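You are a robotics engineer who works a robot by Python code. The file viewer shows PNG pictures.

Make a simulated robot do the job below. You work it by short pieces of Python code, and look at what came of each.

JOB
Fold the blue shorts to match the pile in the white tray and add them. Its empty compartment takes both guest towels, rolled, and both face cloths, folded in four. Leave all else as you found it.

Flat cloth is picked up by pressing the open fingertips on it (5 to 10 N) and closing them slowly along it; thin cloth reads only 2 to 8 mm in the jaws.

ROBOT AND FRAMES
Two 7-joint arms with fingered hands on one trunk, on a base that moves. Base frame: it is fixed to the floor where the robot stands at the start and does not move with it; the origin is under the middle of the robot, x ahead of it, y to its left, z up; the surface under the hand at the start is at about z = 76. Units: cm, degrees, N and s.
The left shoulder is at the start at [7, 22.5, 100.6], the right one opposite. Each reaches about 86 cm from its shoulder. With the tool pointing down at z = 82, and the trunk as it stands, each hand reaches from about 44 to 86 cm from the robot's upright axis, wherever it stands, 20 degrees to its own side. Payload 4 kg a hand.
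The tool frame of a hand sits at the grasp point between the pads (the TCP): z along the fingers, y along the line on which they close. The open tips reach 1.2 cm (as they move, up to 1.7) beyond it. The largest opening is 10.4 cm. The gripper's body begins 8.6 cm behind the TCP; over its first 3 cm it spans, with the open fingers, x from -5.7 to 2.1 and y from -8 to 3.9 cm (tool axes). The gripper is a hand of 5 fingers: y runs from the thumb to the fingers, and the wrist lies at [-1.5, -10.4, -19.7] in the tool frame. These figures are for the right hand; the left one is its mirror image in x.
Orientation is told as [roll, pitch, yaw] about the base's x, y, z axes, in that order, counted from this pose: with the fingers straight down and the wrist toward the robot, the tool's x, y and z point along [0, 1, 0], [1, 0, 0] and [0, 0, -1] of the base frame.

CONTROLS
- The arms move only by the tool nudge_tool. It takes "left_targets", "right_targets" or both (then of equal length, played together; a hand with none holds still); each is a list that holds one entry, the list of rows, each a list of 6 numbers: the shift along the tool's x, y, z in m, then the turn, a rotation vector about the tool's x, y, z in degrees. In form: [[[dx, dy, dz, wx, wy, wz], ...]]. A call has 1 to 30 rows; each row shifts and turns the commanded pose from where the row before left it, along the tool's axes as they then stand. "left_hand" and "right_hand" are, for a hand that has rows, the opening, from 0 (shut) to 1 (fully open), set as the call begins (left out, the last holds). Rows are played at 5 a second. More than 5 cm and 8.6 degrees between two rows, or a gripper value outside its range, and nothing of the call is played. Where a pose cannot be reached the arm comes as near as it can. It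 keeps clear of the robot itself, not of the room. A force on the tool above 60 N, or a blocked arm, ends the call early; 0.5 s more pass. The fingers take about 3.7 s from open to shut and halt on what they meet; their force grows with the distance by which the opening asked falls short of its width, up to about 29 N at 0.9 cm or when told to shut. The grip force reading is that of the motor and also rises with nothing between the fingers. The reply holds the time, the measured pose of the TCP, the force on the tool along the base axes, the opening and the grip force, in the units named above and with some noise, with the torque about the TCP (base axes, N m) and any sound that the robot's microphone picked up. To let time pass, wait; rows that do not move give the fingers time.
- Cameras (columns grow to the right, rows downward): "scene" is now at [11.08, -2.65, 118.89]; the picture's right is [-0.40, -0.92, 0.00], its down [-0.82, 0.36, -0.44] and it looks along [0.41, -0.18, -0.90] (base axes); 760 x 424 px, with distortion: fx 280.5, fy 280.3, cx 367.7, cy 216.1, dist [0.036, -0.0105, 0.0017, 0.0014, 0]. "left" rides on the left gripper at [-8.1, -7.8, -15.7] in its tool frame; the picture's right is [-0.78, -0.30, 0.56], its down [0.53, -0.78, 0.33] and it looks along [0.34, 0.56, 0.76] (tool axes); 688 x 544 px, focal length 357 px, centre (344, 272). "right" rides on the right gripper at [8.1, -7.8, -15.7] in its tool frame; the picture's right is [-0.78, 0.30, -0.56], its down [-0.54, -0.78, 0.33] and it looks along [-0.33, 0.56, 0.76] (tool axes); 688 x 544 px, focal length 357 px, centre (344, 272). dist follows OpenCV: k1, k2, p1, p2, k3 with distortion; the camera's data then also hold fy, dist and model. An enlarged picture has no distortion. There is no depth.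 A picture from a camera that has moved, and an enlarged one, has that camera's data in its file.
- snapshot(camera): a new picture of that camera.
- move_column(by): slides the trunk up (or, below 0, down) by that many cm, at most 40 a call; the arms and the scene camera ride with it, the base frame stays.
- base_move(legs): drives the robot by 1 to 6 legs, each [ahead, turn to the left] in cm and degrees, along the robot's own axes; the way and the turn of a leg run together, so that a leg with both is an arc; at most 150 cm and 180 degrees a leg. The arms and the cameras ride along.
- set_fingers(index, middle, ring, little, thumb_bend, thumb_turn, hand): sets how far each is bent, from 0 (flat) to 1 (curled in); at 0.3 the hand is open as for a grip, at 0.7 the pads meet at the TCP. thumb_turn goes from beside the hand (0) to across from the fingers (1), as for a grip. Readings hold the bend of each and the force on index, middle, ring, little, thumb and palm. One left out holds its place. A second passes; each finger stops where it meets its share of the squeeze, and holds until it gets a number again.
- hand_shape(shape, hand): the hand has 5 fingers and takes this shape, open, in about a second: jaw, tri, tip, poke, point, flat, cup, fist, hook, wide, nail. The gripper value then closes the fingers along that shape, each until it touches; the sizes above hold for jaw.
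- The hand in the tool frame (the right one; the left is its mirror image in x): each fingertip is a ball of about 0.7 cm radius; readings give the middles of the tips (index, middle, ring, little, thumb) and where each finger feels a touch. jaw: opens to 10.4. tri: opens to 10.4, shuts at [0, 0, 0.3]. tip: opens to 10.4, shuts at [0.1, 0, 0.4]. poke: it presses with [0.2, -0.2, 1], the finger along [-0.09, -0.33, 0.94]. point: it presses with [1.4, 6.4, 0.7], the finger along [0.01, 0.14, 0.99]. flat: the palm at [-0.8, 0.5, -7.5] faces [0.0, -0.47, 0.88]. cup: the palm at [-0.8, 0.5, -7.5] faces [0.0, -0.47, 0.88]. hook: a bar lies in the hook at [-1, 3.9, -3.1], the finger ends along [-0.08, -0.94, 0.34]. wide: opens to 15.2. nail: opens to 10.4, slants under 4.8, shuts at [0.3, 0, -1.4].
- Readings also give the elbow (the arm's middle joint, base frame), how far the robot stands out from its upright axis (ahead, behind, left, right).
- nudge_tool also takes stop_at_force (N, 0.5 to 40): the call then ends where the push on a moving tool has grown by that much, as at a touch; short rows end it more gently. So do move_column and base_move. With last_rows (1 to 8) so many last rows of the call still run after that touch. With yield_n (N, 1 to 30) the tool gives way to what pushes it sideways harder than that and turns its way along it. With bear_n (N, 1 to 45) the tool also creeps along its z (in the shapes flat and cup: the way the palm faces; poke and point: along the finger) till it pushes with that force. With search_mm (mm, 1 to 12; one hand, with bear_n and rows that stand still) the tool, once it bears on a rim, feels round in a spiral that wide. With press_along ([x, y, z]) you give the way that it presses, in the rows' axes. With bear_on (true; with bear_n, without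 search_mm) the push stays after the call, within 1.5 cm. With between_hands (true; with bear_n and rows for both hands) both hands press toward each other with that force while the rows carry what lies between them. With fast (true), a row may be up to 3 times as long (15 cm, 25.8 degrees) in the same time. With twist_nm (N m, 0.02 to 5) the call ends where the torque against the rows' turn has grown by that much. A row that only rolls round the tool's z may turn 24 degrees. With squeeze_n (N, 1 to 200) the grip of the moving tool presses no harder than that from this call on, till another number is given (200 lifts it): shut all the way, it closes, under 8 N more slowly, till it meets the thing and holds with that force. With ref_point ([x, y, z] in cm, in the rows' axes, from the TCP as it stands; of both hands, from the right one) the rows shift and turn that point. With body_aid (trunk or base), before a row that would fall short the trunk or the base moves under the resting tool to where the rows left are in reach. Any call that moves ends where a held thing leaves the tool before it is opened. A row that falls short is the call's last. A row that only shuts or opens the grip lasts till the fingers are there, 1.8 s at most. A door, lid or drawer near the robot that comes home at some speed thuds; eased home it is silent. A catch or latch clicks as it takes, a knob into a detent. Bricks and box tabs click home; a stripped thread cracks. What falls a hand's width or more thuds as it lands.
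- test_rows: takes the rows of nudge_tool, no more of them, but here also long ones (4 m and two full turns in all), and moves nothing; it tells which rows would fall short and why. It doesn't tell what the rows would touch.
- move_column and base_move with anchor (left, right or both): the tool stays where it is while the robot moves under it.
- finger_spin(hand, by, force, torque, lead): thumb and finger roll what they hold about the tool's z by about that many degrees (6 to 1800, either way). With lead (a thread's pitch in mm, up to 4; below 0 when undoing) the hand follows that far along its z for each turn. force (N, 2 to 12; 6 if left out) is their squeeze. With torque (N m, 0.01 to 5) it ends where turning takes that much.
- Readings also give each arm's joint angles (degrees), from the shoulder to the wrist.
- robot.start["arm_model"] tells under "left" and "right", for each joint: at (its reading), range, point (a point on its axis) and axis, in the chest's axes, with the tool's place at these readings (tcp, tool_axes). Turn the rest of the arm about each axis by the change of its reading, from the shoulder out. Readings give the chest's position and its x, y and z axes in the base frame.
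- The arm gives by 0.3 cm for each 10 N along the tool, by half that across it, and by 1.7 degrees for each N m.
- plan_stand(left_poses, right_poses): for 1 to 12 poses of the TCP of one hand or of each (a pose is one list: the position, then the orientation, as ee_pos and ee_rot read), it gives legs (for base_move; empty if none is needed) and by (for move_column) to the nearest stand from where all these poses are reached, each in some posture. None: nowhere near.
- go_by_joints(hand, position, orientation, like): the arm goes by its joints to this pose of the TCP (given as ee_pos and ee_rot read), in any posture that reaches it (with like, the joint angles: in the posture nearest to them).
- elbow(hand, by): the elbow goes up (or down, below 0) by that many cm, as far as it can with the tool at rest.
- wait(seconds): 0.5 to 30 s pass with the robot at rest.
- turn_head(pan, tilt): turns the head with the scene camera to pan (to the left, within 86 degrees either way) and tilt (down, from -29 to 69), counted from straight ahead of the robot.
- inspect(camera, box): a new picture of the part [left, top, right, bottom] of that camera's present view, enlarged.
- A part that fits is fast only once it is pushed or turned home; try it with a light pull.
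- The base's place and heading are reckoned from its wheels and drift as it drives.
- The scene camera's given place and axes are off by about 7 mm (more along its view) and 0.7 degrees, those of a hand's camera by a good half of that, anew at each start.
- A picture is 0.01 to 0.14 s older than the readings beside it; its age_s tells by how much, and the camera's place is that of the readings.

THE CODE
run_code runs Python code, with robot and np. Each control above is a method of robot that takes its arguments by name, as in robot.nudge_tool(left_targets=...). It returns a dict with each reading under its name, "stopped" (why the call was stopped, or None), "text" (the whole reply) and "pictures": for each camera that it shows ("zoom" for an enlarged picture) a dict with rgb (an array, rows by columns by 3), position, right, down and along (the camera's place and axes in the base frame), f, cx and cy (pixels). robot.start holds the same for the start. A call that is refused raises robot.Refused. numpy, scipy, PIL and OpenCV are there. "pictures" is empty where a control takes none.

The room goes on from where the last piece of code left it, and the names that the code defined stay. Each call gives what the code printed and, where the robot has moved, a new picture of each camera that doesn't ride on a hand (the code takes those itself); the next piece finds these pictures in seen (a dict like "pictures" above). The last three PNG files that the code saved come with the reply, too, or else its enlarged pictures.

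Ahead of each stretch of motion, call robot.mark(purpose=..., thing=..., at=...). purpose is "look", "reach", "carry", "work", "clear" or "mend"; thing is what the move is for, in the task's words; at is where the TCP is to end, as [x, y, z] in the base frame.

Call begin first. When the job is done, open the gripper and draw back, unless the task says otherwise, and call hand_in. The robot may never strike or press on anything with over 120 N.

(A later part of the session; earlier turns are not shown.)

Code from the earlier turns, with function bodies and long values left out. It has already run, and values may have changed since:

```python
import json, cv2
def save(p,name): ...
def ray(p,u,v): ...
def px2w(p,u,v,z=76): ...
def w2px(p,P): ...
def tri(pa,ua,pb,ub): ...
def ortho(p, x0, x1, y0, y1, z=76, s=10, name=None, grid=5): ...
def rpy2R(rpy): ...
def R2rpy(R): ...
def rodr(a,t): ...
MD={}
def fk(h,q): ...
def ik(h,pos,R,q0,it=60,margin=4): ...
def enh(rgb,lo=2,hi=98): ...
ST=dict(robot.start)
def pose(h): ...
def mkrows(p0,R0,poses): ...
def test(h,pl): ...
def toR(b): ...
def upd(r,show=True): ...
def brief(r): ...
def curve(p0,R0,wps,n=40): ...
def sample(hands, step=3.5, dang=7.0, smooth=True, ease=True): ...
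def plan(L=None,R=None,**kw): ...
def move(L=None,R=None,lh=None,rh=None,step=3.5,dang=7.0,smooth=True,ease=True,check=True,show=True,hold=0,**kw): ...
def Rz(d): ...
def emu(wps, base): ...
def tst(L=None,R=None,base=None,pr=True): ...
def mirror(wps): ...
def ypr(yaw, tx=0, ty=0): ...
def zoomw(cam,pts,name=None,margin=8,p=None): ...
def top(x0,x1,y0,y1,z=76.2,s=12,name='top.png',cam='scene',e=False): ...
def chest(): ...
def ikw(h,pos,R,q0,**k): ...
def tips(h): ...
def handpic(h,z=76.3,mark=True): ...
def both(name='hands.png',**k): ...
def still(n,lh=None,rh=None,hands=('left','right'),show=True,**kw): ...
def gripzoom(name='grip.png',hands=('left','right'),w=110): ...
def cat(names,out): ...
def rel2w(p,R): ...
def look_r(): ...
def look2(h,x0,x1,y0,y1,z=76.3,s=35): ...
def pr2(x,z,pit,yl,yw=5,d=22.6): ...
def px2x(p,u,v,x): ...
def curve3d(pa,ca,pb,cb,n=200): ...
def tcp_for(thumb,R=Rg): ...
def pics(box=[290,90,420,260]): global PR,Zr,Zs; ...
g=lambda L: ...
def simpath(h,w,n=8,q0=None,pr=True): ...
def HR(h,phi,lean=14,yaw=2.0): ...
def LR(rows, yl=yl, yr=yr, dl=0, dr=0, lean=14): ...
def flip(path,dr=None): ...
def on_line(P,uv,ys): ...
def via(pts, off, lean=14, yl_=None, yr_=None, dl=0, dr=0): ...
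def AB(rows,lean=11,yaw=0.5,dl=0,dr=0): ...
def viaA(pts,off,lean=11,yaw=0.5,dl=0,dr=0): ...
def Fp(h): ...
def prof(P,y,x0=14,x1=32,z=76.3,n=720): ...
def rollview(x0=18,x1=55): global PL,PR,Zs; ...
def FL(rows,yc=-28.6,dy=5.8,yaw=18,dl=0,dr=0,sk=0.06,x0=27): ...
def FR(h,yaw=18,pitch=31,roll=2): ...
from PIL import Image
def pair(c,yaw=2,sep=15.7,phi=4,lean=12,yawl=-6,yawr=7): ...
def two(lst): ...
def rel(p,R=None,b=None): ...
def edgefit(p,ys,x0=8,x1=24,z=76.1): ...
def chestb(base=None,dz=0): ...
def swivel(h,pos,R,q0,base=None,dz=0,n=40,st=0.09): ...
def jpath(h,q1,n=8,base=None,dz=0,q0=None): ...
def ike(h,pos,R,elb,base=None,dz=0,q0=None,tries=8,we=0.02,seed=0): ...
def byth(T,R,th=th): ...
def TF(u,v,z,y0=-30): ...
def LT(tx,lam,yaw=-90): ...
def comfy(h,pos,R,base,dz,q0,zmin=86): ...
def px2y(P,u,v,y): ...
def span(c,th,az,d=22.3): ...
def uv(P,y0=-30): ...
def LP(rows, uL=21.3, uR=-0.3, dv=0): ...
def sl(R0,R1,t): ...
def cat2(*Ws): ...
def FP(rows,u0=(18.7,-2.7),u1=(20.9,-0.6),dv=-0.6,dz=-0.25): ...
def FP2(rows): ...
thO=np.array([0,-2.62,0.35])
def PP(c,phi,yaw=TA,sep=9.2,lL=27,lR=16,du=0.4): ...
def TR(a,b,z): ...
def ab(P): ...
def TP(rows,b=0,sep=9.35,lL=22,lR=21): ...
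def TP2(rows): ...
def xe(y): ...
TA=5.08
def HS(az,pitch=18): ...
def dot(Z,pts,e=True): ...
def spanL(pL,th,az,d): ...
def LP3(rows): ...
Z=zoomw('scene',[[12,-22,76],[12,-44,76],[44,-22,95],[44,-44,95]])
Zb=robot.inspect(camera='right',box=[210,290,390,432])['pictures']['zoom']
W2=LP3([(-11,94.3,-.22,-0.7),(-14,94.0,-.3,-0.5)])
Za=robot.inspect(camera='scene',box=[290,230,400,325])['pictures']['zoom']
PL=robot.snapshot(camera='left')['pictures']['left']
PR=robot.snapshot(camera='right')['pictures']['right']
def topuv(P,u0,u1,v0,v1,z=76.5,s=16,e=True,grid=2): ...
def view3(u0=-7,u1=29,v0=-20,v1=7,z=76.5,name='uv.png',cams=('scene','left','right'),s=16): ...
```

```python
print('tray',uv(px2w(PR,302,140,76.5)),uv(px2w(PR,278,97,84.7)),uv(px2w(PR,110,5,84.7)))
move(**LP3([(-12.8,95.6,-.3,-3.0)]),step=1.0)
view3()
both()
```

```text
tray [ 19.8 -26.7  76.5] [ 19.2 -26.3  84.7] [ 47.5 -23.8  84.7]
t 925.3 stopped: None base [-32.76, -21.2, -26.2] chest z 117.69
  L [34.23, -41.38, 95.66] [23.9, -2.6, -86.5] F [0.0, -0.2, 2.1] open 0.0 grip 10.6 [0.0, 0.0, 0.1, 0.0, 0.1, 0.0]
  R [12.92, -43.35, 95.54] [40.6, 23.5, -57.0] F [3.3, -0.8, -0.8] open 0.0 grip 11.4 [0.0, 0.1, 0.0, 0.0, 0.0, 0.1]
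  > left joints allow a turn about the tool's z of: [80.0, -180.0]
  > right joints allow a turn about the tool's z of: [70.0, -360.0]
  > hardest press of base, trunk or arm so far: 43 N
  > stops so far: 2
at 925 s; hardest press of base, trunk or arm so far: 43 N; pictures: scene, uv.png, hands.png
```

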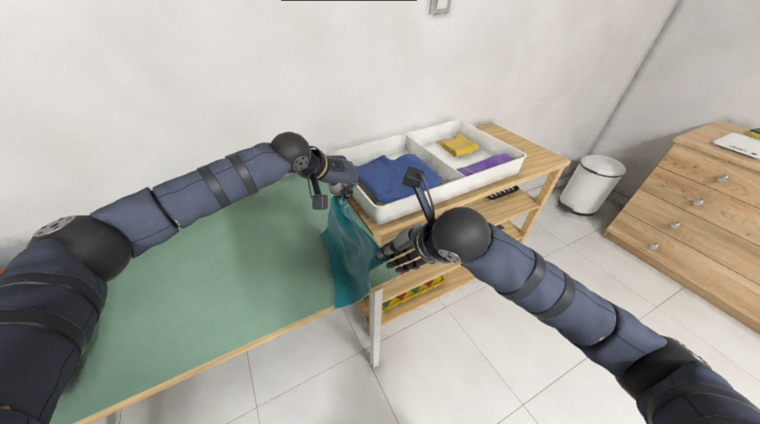

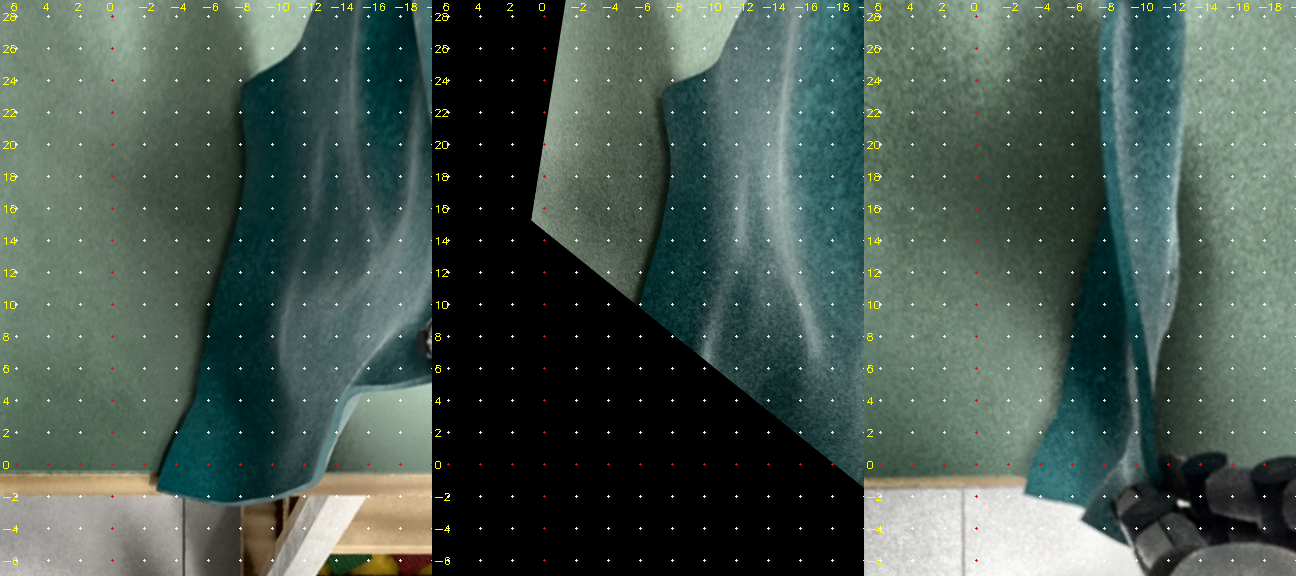

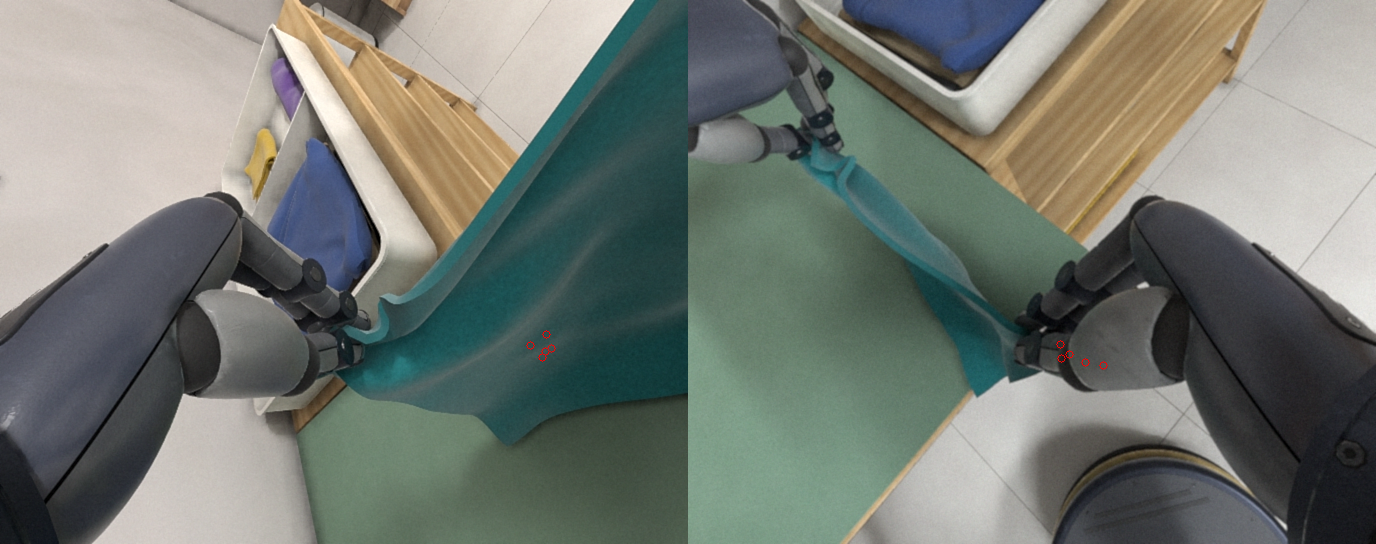

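```python
robot.mark(purpose='mend',thing='teal face cloth (lay its tail again, square)',at=TF(-4.2,-10,94).round(1).tolist())
move(**LP3([(-8.8,99.6,-.2,-2.6),(-3,102.3,-.1,-2.2),(3.4,101.8,0,-2.0)]),step=2.0)
Za=zoomw('scene',[TF(-5,10,76),TF(-5,-8,76),TF(27,10,76),TF(27,-8,102)]);Image.fromarray(enh(Za['rgb'])).save('z.png')
both()
```

```text
t 928.0 stopped: None base [-32.75, -21.2, -26.2] chest z 117.73
  L [33.83, -25.14, 101.88] [22.3, -11.1, -89.6] F [-3.3, -1.5, 2.8] open 0.0 grip 10.9 [0.1, 0.1, 0.0, 0.1, 0.0, 0.1]
  R [12.44, -26.93, 101.81] [41.2, 10.1, -52.3] F [2.8, 0.3, 0.1] open 0.0 grip 11.1 [0.1, 0.1, 0.0, 0.0, 0.0, 0.0]
  > left joints allow a turn about the tool's z of: [150.0, -180.0]
  > right joints allow a turn about the tool's z of: [40.0, -360.0]
  > hardest press of base, trunk or arm so far: 43 N
  > stops so far: 2
at 930 s; hardest press of base, trunk or arm so far: 43 N; pictures: scene, z.png, hands.png
```

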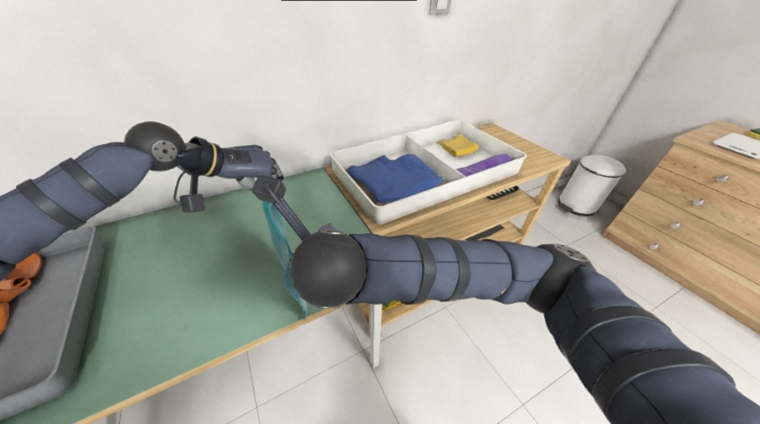

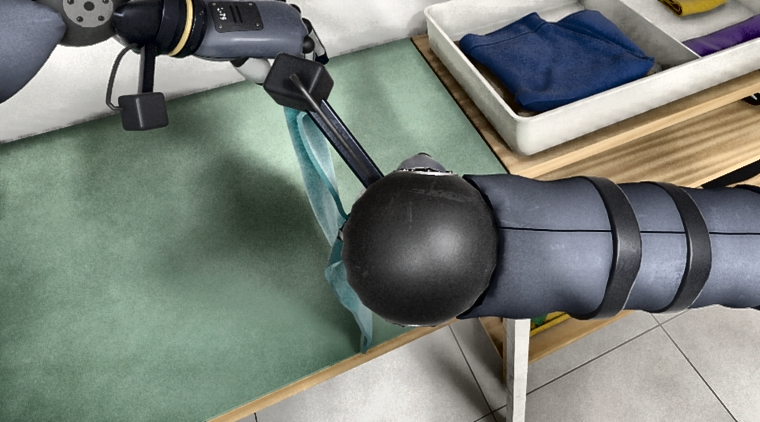

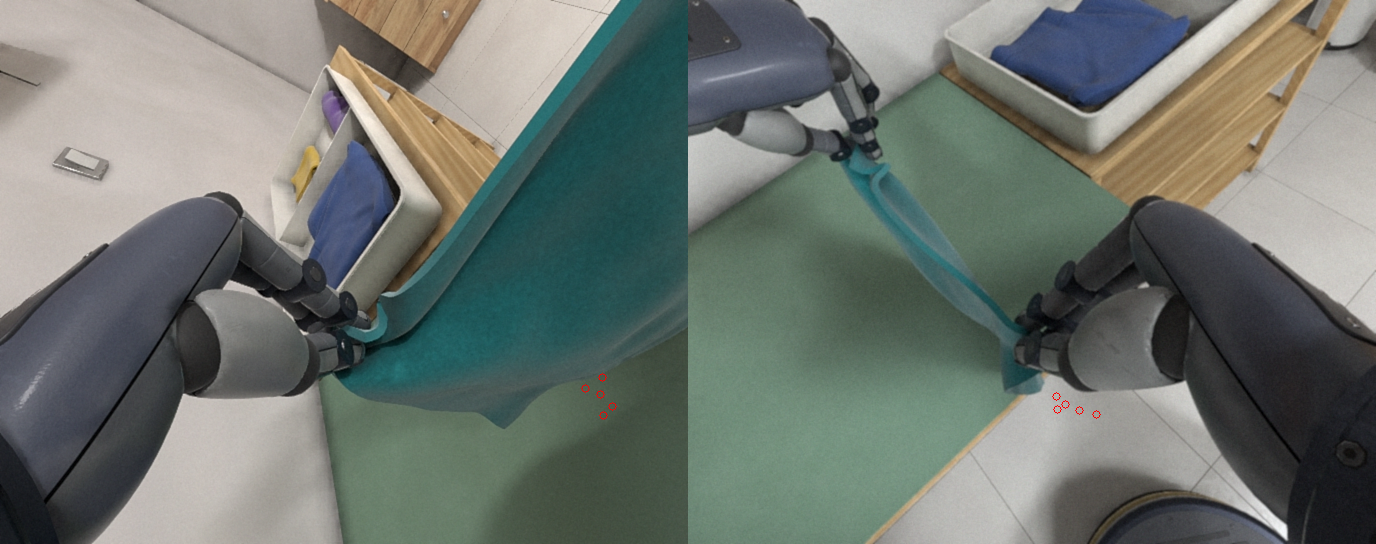

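```python
W2=LP3([(1.0,99.6,0,-2.0),(-2.2,97.4,-.08,-2.0),(-5.5,95.3,-.18,-1.7),(-10,93.8,-.3,-1.3)])
W2['R']=[(p+[0,0,d],R) for (p,R),d in zip(W2['R'],(0.7,0.7,0.5,0.2))]
move(**W2,step=1.8)
view3(v0=-16,v1=8)
Za=robot.inspect(camera='scene',box=[275,225,385,325])['pictures']['zoom'];Image.fromarray(enh(Za['rgb'])).save('z.png')
```

```text
t 932.1 stopped: None base [-32.76, -21.2, -26.2] chest z 117.83
  L [35.69, -38.48, 93.74] [23.9, -2.4, -86.8] F [-0.8, 0.3, 4.1] open 0.0 grip 11.4 [0.1, 0.0, 0.0, 0.0, 0.0, 0.0]
  R [14.31, -40.32, 93.96] [40.9, 23.2, -56.8] F [1.9, 0.5, 0.1] open 0.0 grip 10.7 [0.0, 0.1, 0.0, 0.0, 0.0, 0.0]
  > left joints allow a turn about the tool's z of: [80.0, -190.0]
  > right joints allow a turn about the tool's z of: [70.0, -360.0]
  > hardest press of base, trunk or arm so far: 43 N
  > stops so far: 2
at 933 s; hardest press of base, trunk or arm so far: 43 N; pictures: scene, uv.png, z.png
```

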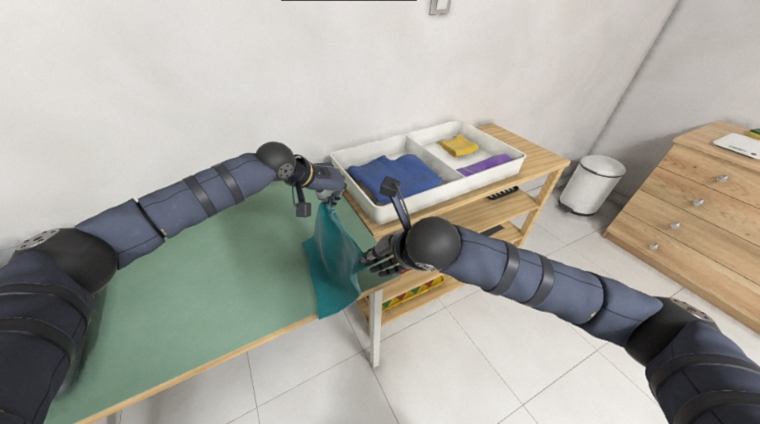

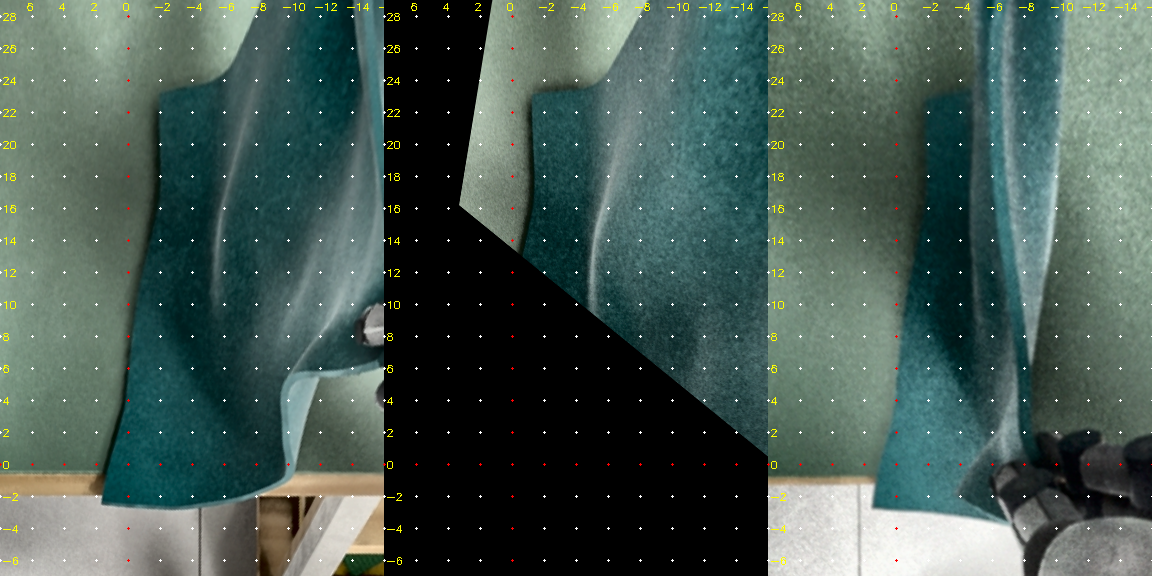

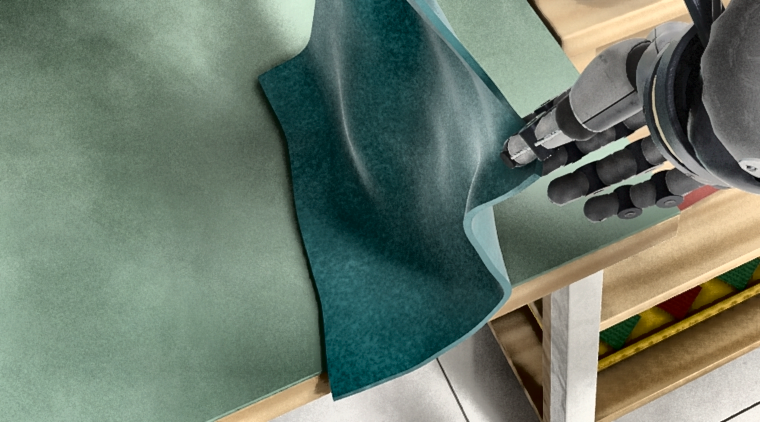

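```python
robot.mark(purpose='work',thing='teal face cloth (lay and fold in half)',at=TF(-0.6,-3,78.9).round(1).tolist())
a=LP3([(-11.2,92.8,-.3,-1.0)]);b=LP3([(-13.2,94.2,-.3,-1.0)])
move(L=a['L'],R=b['R'],step=1.2)
view3(v0=-16,v1=8)
```

```text
t 933.8 stopped: None base [-32.76, -21.2, -26.2] chest z 117.82
  L [36.07, -39.61, 92.8] [23.9, -2.4, -86.8] F [-2.1, 0.2, 3.9] open 0.0 grip 11.0 [0.0, 0.0, 0.0, 0.0, 0.1, 0.0]
  R [14.98, -43.51, 94.12] [40.5, 23.6, -57.0] F [2.3, 0.7, -0.6] open 0.0 grip 11.6 [0.1, 0.1, 0.1, 0.0, 0.0, 0.0]
  > left joints allow a turn about the tool's z of: [70.0, -180.0]
  > right joints allow a turn about the tool's z of: [80.0, -360.0]
  > hardest press of base, trunk or arm so far: 43 N
  > stops so far: 2
at 934 s; hardest press of base, trunk or arm so far: 43 N; pictures: scene, uv.png
```

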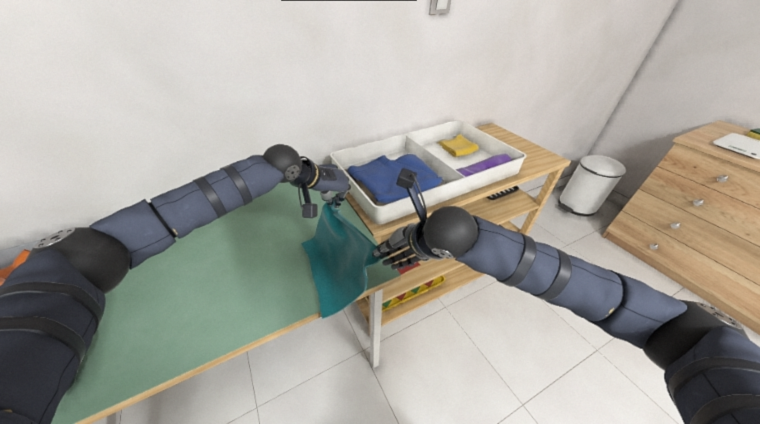

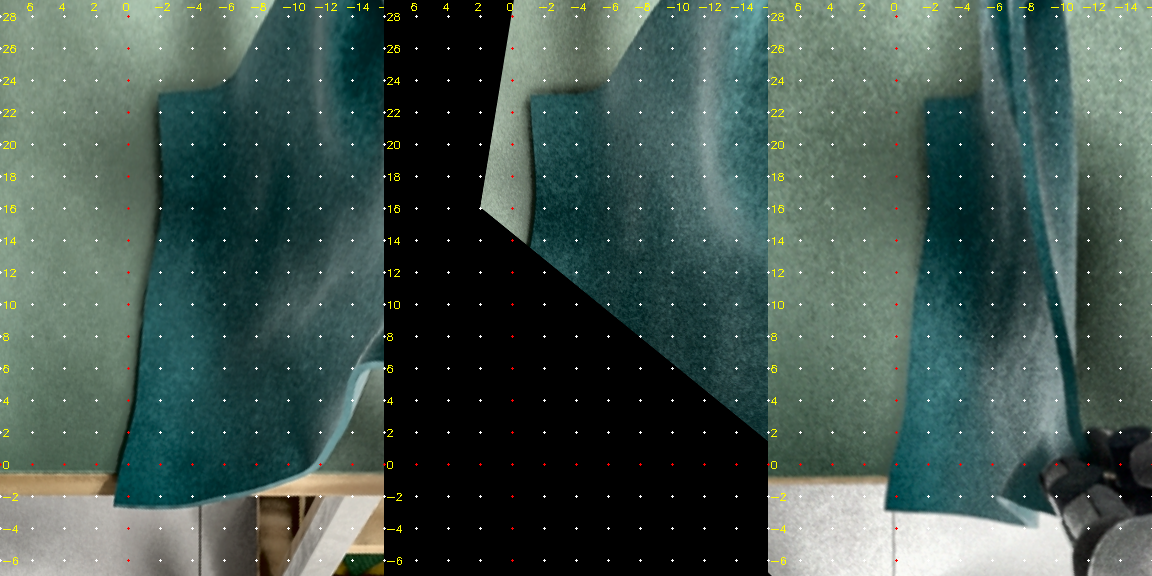

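```python
a=LP3([(-13.4,91.2,-.3,-0.8),(-16,88.8,-.25,-0.2),(-18.0,86.3,-.1,0.4),(-18.7,85.0,0,0.7)])
b=LP3([(-15.0,93.8,-.3,-0.9),(-17,90.5,-.25,-0.3),(-18.2,87.0,-.1,0.4),(-18.3,85.0,0,0.7)])
move(L=a['L'],R=b['R'],step=1.6)
view3(v0=-22,v1=6)
both()
Za=robot.inspect(camera='scene',box=[290,190,440,325])['pictures']['zoom'];Image.fromarray(enh(Za['rgb'])).save('z.png')
```

```text
t 936.3 stopped: None base [-32.76, -21.2, -26.2] chest z 117.82
  L [38.45, -46.83, 85.03] [22.3, -11.3, -89.1] F [-3.8, -1.6, 3.7] open 0.0 grip 10.9 [0.0, 0.0, 0.1, 0.0, 0.1, 0.0]
  R [17.09, -48.34, 85.02] [41.3, 10.9, -52.5] F [1.0, 0.3, 1.1] open 0.0 grip 11.0 [0.2, 0.0, 0.0, 0.1, 0.2, 0.0]
  > left joints allow a turn about the tool's z of: [30.0, 0.0]
  > right joints allow a turn about the tool's z of: [110.0, -360.0]
  > hardest press of base, trunk or arm so far: 43 N
  > stops so far: 2
at 936 s; hardest press of base, trunk or arm so far: 43 N; pictures: scene, uv.png, hands.png, z.png
```

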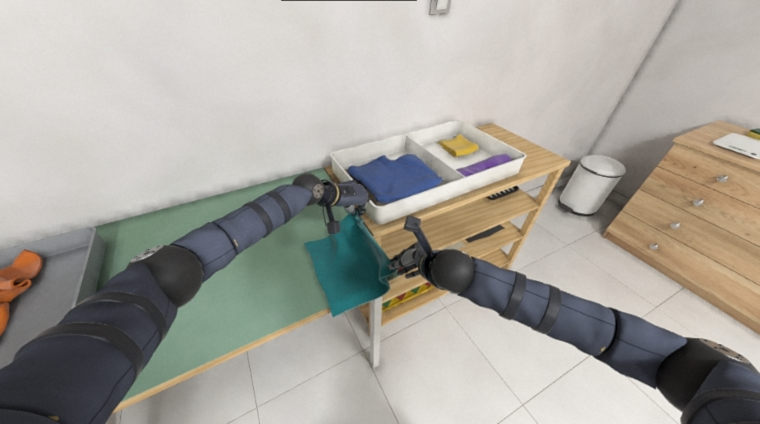

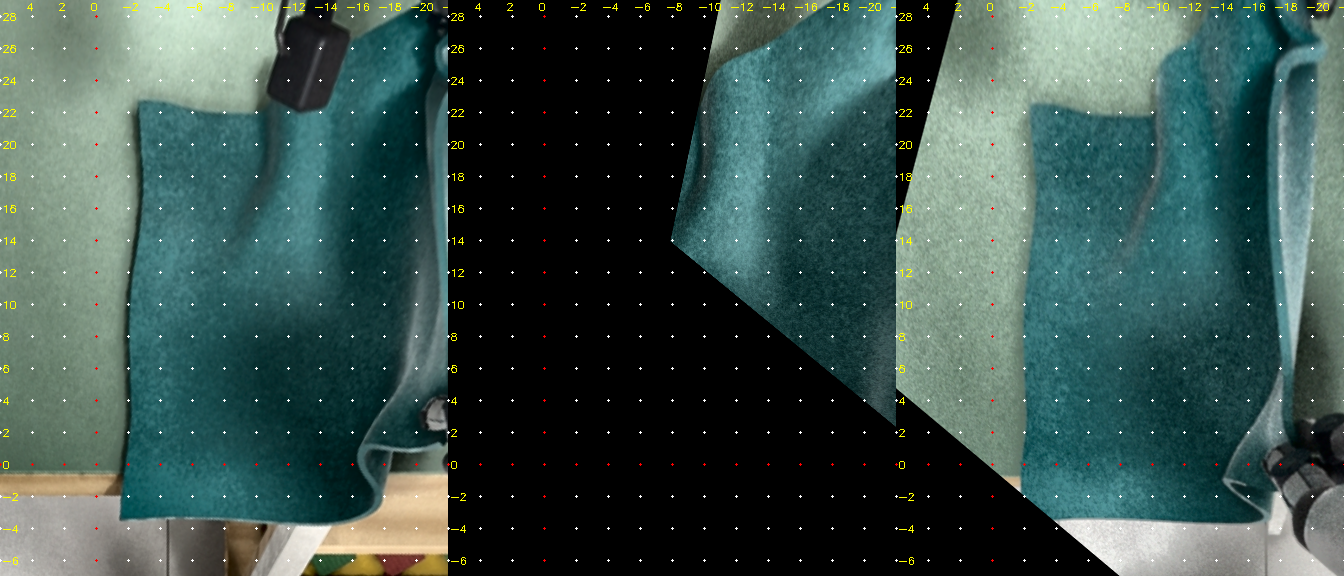

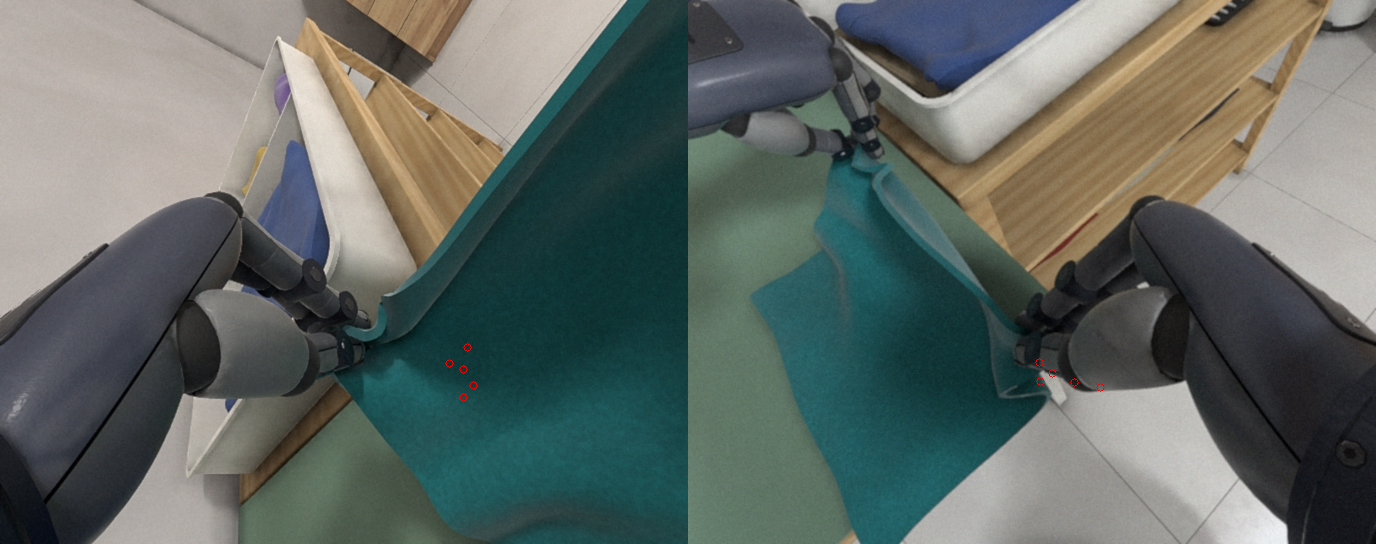

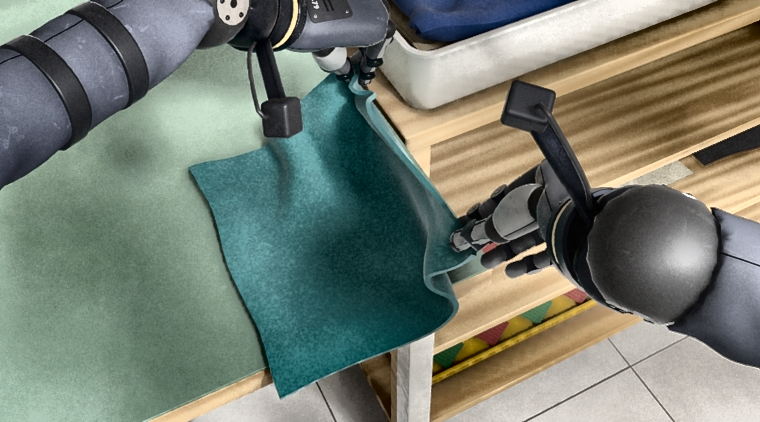

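```python
PL=robot.snapshot(camera='left')['pictures']['left'];PR=robot.snapshot(camera='right')['pictures']['right']
c=curve3d(PL,[(337,375),(360,402),(380,430),(405,462),(422,488),(447,525),(480,542)],PR,[(145,155),(142,170),(139,197),(125,226),(127,238),(135,250),(100,272)])
for p in c: print(uv(p[:3]),p[3].round(1))
Zb=robot.inspect(camera='right',box=[40,120,280,330])['pictures']['zoom'];Image.fromarray(enh(Zb['rgb'])).save('z2.png')
print(ST['left_joint angles'],np.degrees(MD['left']['rng']).round(0).tolist())
```

```text
[ 20.1 -16.8  85.2] 0.6
[ 21.6 -16.2  83.3] 0.0
[ 22.5 -15.2  81.7] 0.0
[ 23.5 -13.9  79.6] 0.0
[ 23.8 -12.6  78.6] 0.0
[ 23.9 -10.8  77.5] 0.0
[23.6 -9.9 75.8] 0.0
[64.9, 19.6, -68.8, 52.8, 79.3, -33.8, -47.1] [[-66.0, 170.0], [-23.0, 147.0], [-147.0, 147.0], [2.0, 144.0], [-164.0, 164.0], [-115.0, 115.0], [-172.0, 172.0]]
at 936 s; hardest press of base, trunk or arm so far: 43 N; pictures: z2.png
```

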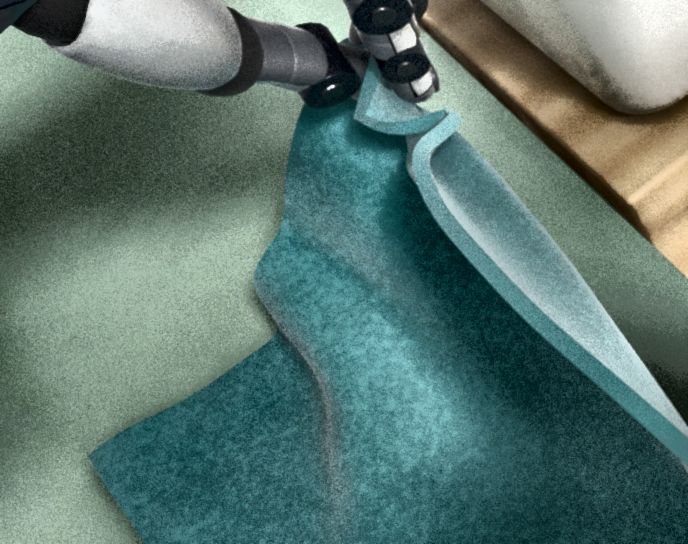

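```python
a=LP3([(-21.0,85.0,.2,0.9),(-21.5,83.0,.45,1.1)]);b=LP3([(-18.8,84.8,0,0.7),(-19.0,84.3,0,0.7)])
simpath('left',a['L']);tst(L=a['L'],R=b['R'])
move(L=a['L'],R=b['R'],step=1.2,dang=5)
print(ST['left_joint angles'])
view3(v0=-24,v1=4,cams=('scene','right'))
Zb=robot.inspect(camera='right',box=[40,120,280,330])['pictures']['zoom'];Image.fromarray(enh(Zb['rgb'])).save('z2.png')
Za=robot.inspect(camera='scene',box=[290,190,440,325])['pictures']['zoom'];Image.fromarray(enh(Za['rgb'])).save('z.png')
```

```text
[ 63.1  14.9 -62.4  44.6  89.9 -32.6 -63.5] 0.0 elbow [ 12.6 -10.8 104. ]
[ 58.8  10.6 -50.4  34.8 103.4 -35.  -87.9] 0.01 elbow [ 11.  -12.5 102. ]
every row is in reach
t 937.8 stopped: None base [-32.76, -21.2, -26.2] chest z 117.77
  L [38.98, -49.68, 82.9] [21.0, -24.4, -93.8] F [-5.9, -1.6, 3.7] open 0.0 grip 10.9 [0.0, 0.0, 0.0, 0.0, 0.0, 0.0]
  R [17.22, -49.08, 84.37] [41.2, 10.5, -52.4] F [2.4, 0.5, -0.1] open 0.0 grip 10.9 [0.1, 0.1, 0.0, 0.0, 0.0, 0.0]
  > left joints allow a turn about the tool's z of: [10.0, -10.0]
  > right joints allow a turn about the tool's z of: [110.0, -360.0]
  > hardest press of base, trunk or arm so far: 43 N
  > stops so far: 2
[58.7, 10.5, -49.8, 34.5, 103.7, -35.5, -88.7]
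at 938 s; hardest press of base, trunk or arm so far: 43 N; pictures: scene, uv.png, z2.png, z.png
```

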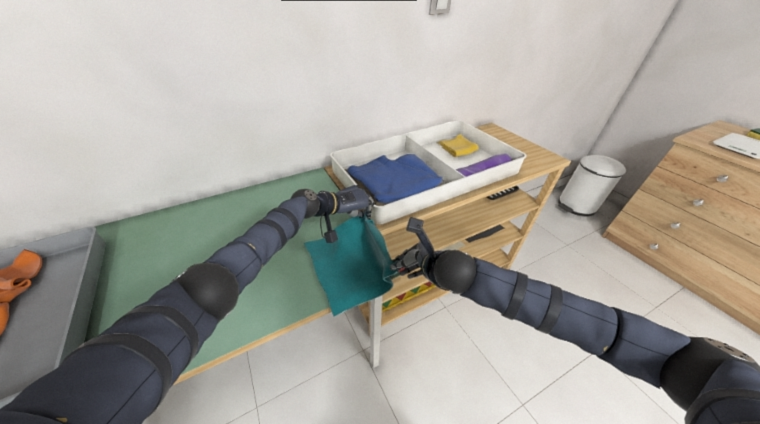

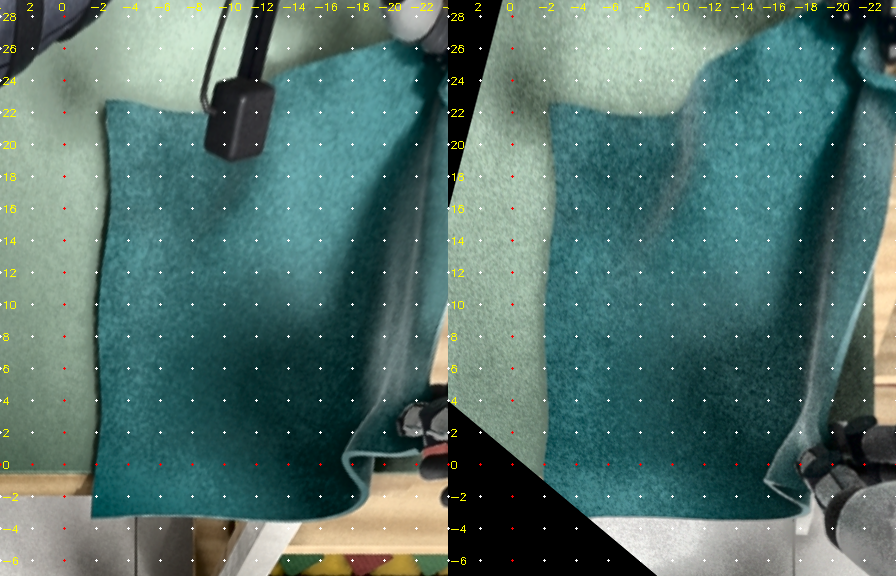

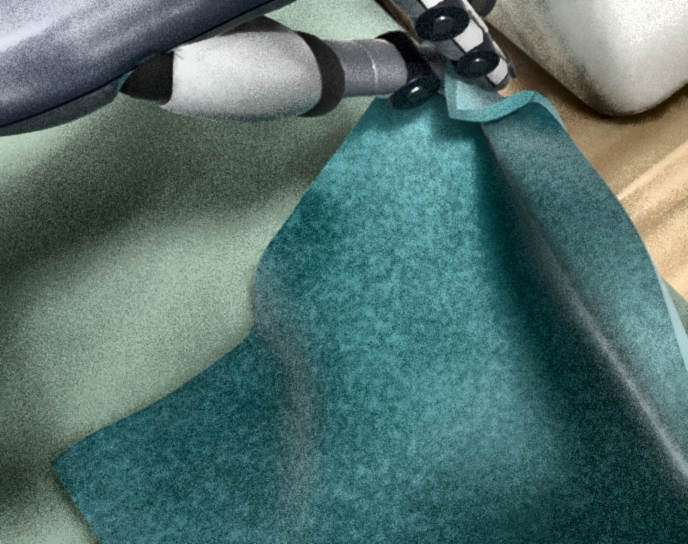

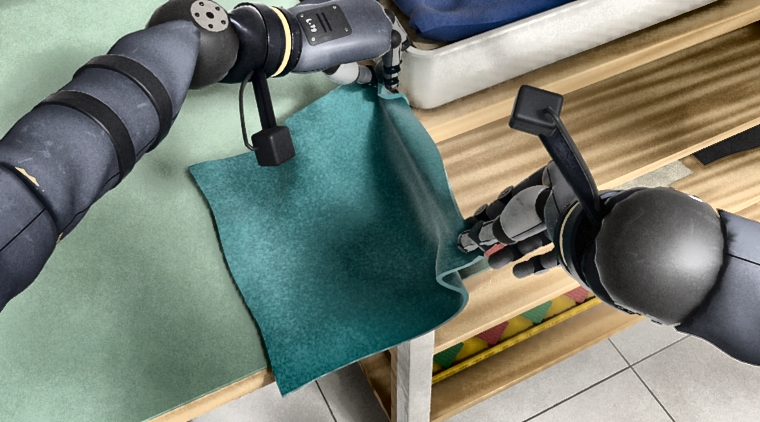

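```python
ZL=robot.inspect(camera='left',box=[290,230,530,420])['pictures']['zoom'];Image.fromarray(enh(ZL['rgb'])).save('l.png')
ZS=robot.inspect(camera='scene',box=[345,195,405,250])['pictures']['zoom'];Image.fromarray(enh(ZS['rgb'])).save('z.png')
ZR=robot.inspect(camera='right',box=[150,120,270,215])['pictures']['zoom'];Image.fromarray(enh(ZR['rgb'])).save('z2.png')
rowsL=[(-22.4,81.3,20,33,19),(-19,85,20.1,52,18),(-14,86,20.2,60,16),(-9.5,84.5,20.3,58,15),(-6.6,81.5,20.3,50,15),(-5.4,78.7,20.3,42,15)]
WL=[(TF(u,v,z),LT(-tau,lam)) for v,z,u,tau,lam in rowsL]
simpath('left',WL);tst(L=WL)
```

```text
[  63.6    0.6  -34.9    7.1  116.8  -45.  -120.7] 0.15 elbow [ 10.1 -18.  104.5]
[  60.6    5.5  -24.     7.1  126.6  -62.3 -133.4] 0.48 elbow [ 10.9 -14.9 103.2]
[  58.1    9.9  -19.1    7.1  129.1  -73.2 -134.5] 0.38 elbow [ 11.3 -12.1 102.2]
[  56.9   13.4  -19.4    6.   128.8  -77.5 -133.8] 0.28 elbow [ 11.6 -10.  101.8]
[  56.    15.7  -24.     6.   127.9  -75.8 -132.5] 1.13 elbow [ 11.6  -8.8 101.4]
[  55.9   16.3  -30.4    6.   128.2  -71.6 -130.7] 1.68 elbow [ 11.6  -8.6 101.3]
left hand would fall short: row 2, 3 (row 2: the arm is stretched; short by 2.5 cm and 9.0 degrees; another posture of the arm reaches the last pose; with body_aid the robot looks for a place from which the rows are in reach)
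at 938 s; hardest press of base, trunk or arm so far: 43 N; pictures: scene, l.png, z.png, z2.png
```

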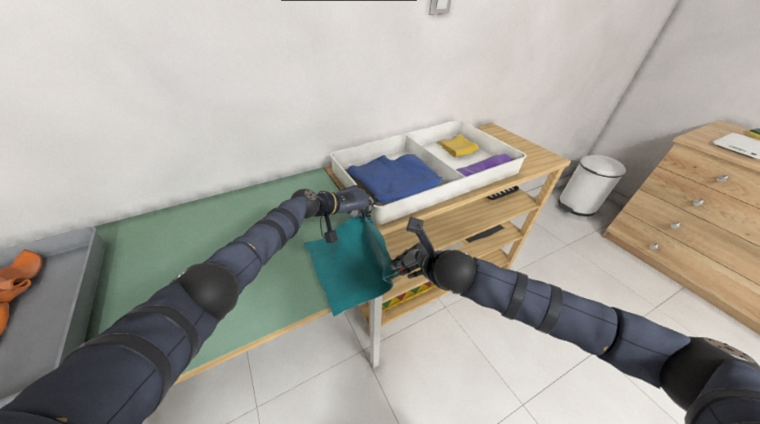

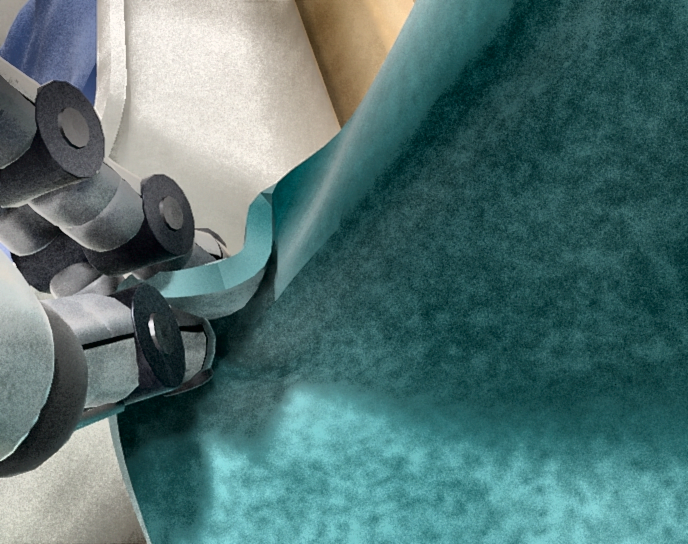

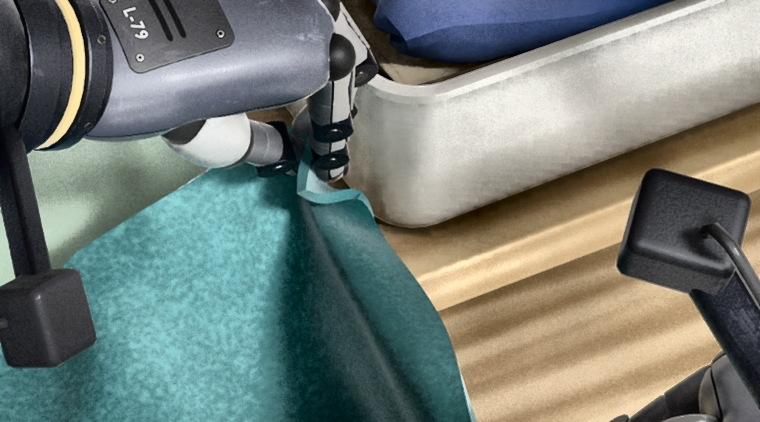

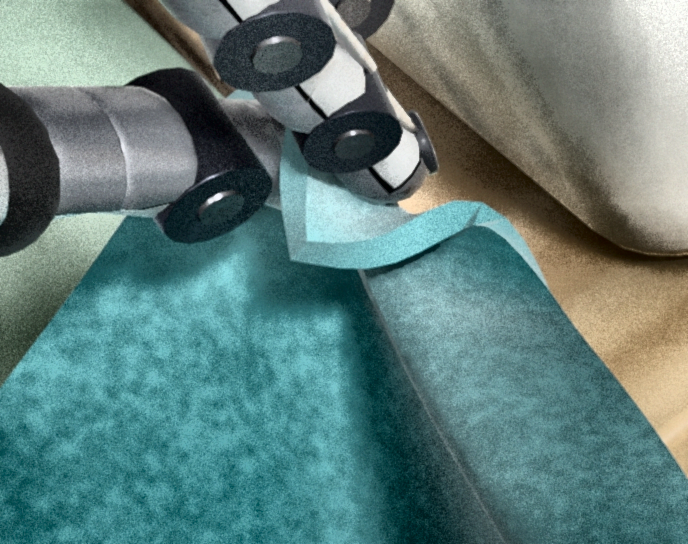

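```python
b0=ST['robot x, y, heading']
WR=[(TF(u,v,z),sl(LT(28,33,-70),LT(10,50,-22),t)) for v,z,u,t in [(-19,84,-2,0),(-16.8,85.5,-1.9,.15),(-12.5,85.6,-1.8,.4),(-8,83.7,-1.8,.65),(-5,81,-1.8,.88),(-3.7,78.9,-1.8,1)]]
TU={'left':[byth(TF(-1.5,-3,74.7),HR('left',62,29,TA),thO)],'right':[byth(TF(-1.5,-12.2,74.7),HR('right',59,14,TA),thO)]}
for dz in (-4,-7,-10):
    print('dz',dz)
    q=ST['left_joint angles']
    for p,R in WL:
        r=comfy('left',p,R,b0,dz,q);q=r[1];print('  L',r)
    q=ST['right_joint angles']
    for p,R in WR[::2]+WR[-1:]:
        r=comfy('right',p,R,b0,dz,q);q=r[1];print('  R',r)
```

```text
dz -4
  L (np.float64(-0.0), array([  59.,    9.,  -42.,   30.,  110.,  -40., -101.]), array([ 11., -13.,  98.]))
  L (np.float64(2.0), array([  54.,    8.,  -14.,   28.,  110.,  -59., -118.]), array([ 10., -13.,  96.]))
  L (np.float64(0.0), array([  50.,   11.,   -8.,   30.,  115.,  -69., -120.]), array([ 10., -10.,  95.]))
  L (np.float64(-8.0), array([  44.,   16.,   -8.,   38.,  115.,  -69., -115.]), array([ 8., -6., 92.]))
  L (np.float64(-16.0), array([  40.,   20.,  -10.,   46.,  111.,  -65., -109.]), array([ 7., -4., 91.]))
  L (np.float64(-20.0), array([  38.,   22.,  -13.,   50.,  106.,  -60., -104.]), array([ 7., -2., 91.]))
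  R (np.float64(-24.0), array([ 56.,  36., -73., 108.,  28., -63., 119.]), array([-23., -70.,  99.]))
  R (np.float64(-18.0), array([ 53.,  30., -80., 114.,   1., -67., 118.]), array([-22., -68.,  96.]))
  R (np.float64(-26.0), array([ 47.,  22., -94., 106., -36., -63., 120.]), array([-21., -64.,  92.]))
  R (np.float64(-27.0), array([ 45.,  20., -97., 101., -46., -62., 123.]), array([-21., -63.,  91.]))
dz -7
  L (np.float64(-8.0), array([ 60.,  12., -45.,  38., 108., -39., -92.]), array([ 12., -12.,  96.]))
  L (np.float64(-6.0), array([  54.,   13.,  -29.,   36.,  123.,  -53., -113.]), array([ 11., -10.,  93.]))
  L (np.float64(-9.0), array([  50.,   17.,  -23.,   39.,  129.,  -61., -116.]), array([10., -7., 92.]))
  L (np.float64(-15.0), array([  45.,   23.,  -23.,   45.,  129.,  -62., -112.]), array([ 9., -3., 90.]))
  L (np.float64(-20.0), array([  41.,   28.,  -25.,   52.,  125.,  -57., -107.]), array([ 9., -0., 90.]))
  L (np.float64(-25.0), array([  40.,   30.,  -29.,   56.,  120.,  -52., -101.]), array([ 8.,  1., 90.]))
  R (np.float64(-22.0), array([ 59.,  36., -72., 110.,  31., -66., 118.]), array([-23., -71.,  97.]))
  R (np.float64(-15.0), array([ 57.,  30., -80., 117.,   5., -70., 118.]), array([-21., -69.,  95.]))
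  R (np.float64(-21.0), array([ 51.,  23., -95., 111., -31., -67., 119.]), array([-20., -65.,  91.]))
  R (np.float64(-26.0), array([ 50.,  21., -99., 106., -41., -65., 121.]), array([-19., -64.,  90.]))
dz -10
  L (np.float64(-13.0), array([ 61.,  14., -48.,  43., 105., -38., -84.]), array([ 12., -11.,  93.]))
  L (np.float64(-13.0), array([  54.,   15.,  -30.,   43.,  121.,  -51., -106.]), array([11., -9., 90.]))
  L (np.float64(-15.0), array([  50.,   19.,  -23.,   45.,  128.,  -59., -110.]), array([10., -6., 89.]))
  L (np.float64(-17.0), array([  45.,   25.,  -23.,   51.,  128.,  -59., -107.]), array([ 9., -2., 88.]))
  L (np.float64(-21.0), array([  42.,   30.,  -26.,   57.,  124.,  -55., -102.]), array([ 9.,  1., 87.]))
  L (np.float64(-26.0), array([ 41.,  33., -30.,  61., 119., -51., -96.]), array([ 9.,  3., 88.]))
  R (np.float64(-21.0), array([ 61.,  36., -71., 111.,  35., -70., 117.]), array([-22., -71.,  95.]))
  R (np.float64(-13.0), array([ 60.,  30., -78., 119.,  10., -73., 116.]), array([-20., -69.,  94.]))
  R (np.float64(-18.0), array([ 54.,  23., -94., 114., -27., -69., 116.]), array([-19., -65.,  89.]))
  R (np.float64(-22.0), array([ 53.,  21., -98., 110., -37., -67., 117.]), array([-19., -64.,  88.]))
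at 938 s; hardest press of base, trunk or arm so far: 43 N; pictures: none, as the robot has not moved
```

```python
upd(robot.move_column(by=-5.5,anchor='both'))
print(ST['left_joint angles'],ST['right_joint angles'])
rowsL=[(-22.6,80.8,20,33,19),(-21.3,83.3,20.1,44,19),(-18.5,85.4,20.1,53,18),(-14,86,20.2,60,16),(-9.5,84.5,20.3,58,15),(-6.3,81.5,20.3,50,15),(-4.9,78.7,20.3,42,15)]
WL=[(TF(u,v,z),LT(-tau,lam)) for v,z,u,tau,lam in rowsL]
WR=[(TF(u,v,z),sl(LT(28,33,-70),LT(10,50,-22),t)) for v,z,u,t in [(-19.3,83.6,-1.9,0),(-18.6,84.4,-1.9,.06),(-16.6,85.6,-1.9,.18),(-12.5,85.7,-1.8,.4),(-8,83.8,-1.8,.65),(-5,81,-1.8,.88),(-3.7,78.9,-1.8,1)]]
print([np.linalg.norm(a[0]-b[0]).round(1) for a,b in zip(WL,WR)])
simpath('left',WL);tst(L=WL,R=WR)
```

```text
t 939.4 stopped: None base [-32.76, -21.2, -26.2] chest z 112.45
  L [39.01, -49.74, 82.94] [21.0, -24.3, -93.8] F [-6.2, -1.4, 2.5] open 0.0 grip 11.2 [0.0, 0.1, 0.1, 0.0, 0.0, 0.1]
  R [17.14, -49.1, 84.38] [41.1, 10.5, -52.5] F [2.7, 0.2, -0.7] open 0.0 grip 11.0 [0.0, 0.0, 0.0, 0.0, 0.0, 0.0]
  > hardest press of base, trunk or arm so far: 43 N
  > stops so far: 2
[62.6, 15.9, -57.1, 44.8, 101.0, -34.6, -74.6] [57.3, 35.8, -72.7, 109.0, 29.4, -65.1, 118.2]
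[np.float64(22.3), np.float64(22.2), np.float64(22.1), np.float64(22.1), np.float64(22.2), np.float64(22.1), np.float64(22.1)]
[ 59.7   9.5 -45.1  31.7 112.  -39.2 -98.8] 0.01 elbow [ 11.1 -13.1  97.2]
[  57.    10.5  -35.6   31.5  120.4  -47.  -111.6] 0.02 elbow [ 10.8 -12.   96. ]
[  54.2   13.1  -29.6   33.   126.6  -54.9 -117.1] 0.01 elbow [ 10.6 -10.1  94.9]
[  50.6   16.6  -24.8   34.2  131.9  -63.  -119.5] 0.01 elbow [10.2 -7.6 93.6]
[  45.5   22.2  -24.5   41.4  132.2  -62.8 -116. ] 0.01 elbow [ 9.4 -3.7 92.1]
[  41.6   27.5  -27.3   48.8  128.6  -57.8 -110.8] 0.01 elbow [ 8.5 -0.3 91.4]
[  40.4   30.5  -31.3   52.8  123.9  -52.5 -105.5] 0.01 elbow [ 8.3  1.4 91.5]
every row is in reach
at 939 s; hardest press of base, trunk or arm so far: 43 N; pictures: scene
```

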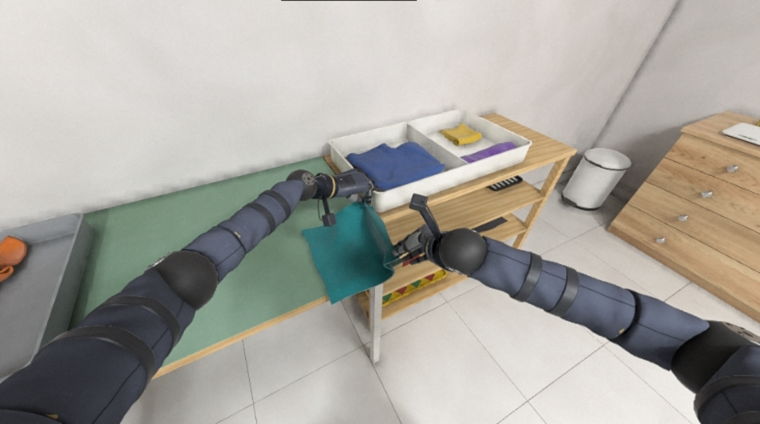

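```python
for p,R in WL: print(uv(p+R@[-8.1,-7.8,-15.7]),uv(p+R@[1.5,-10.4,-19.7]),uv(p+R@[0,-8,-8.6]))
WL[0]=(TF(20,-22.3,80.8),WL[0][1])
if min((p+R@[-8.1,-7.8,-15.7])[2] for p,R in WL[:4])>81:
    move(L=WL[:4],R=WR[:4],step=1.5,dang=6)
    Za=robot.inspect(camera='scene',box=[280,185,430,315])['pictures']['zoom'];Image.fromarray(enh(Za['rgb'])).save('z.png')
    both()
```

```text
[ 9.4 -7.5 86.6] [17.9 -3.1 91.6] [ 19.1 -11.2  83.5]
[10.5 -4.8 86.2] [19.3 -0.1 90.4] [19.9 -9.6 83.9]
[11.4 -1.3 86. ] [20.4  3.5 89.2] [20.5 -6.8 84.2]
[12.1  3.5 84.8] [21.4  8.3 87.2] [20.9 -2.6 83.5]
[12.   7.9 84.1] [21.3 12.7 86.5] [20.9  2.  82.3]
[11.4 10.7 83.4] [20.5 15.5 86.4] [20.5  5.4 80.9]
[10.8 11.4 82.8] [19.8 16.  86.5] [20.   6.8 79.7]
t 941.8 stopped: None base [-32.75, -21.2, -26.2] chest z 112.29
  L [38.82, -42.14, 86.0] [29.9, -56.3, -110.2] F [-6.1, -1.8, 5.5] open 0.0 grip 10.5 [0.0, 0.0, 0.0, 0.0, 0.0, 0.0]
  R [16.83, -42.67, 85.69] [40.9, -10.9, -43.1] F [3.0, -1.0, 0.4] open 0.0 grip 11.5 [0.1, 0.1, 0.0, 0.0, 0.0, 0.0]
  > left joints allow a turn about the tool's z of: [10.0, -90.0]
  > right joints allow a turn about the tool's z of: [100.0, -350.0]
  > hardest press of base, trunk or arm so far: 43 N
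  > stops so far: 2
at 942 s; hardest press of base, trunk or arm so far: 43 N; pictures: scene, z.png, hands.png
```

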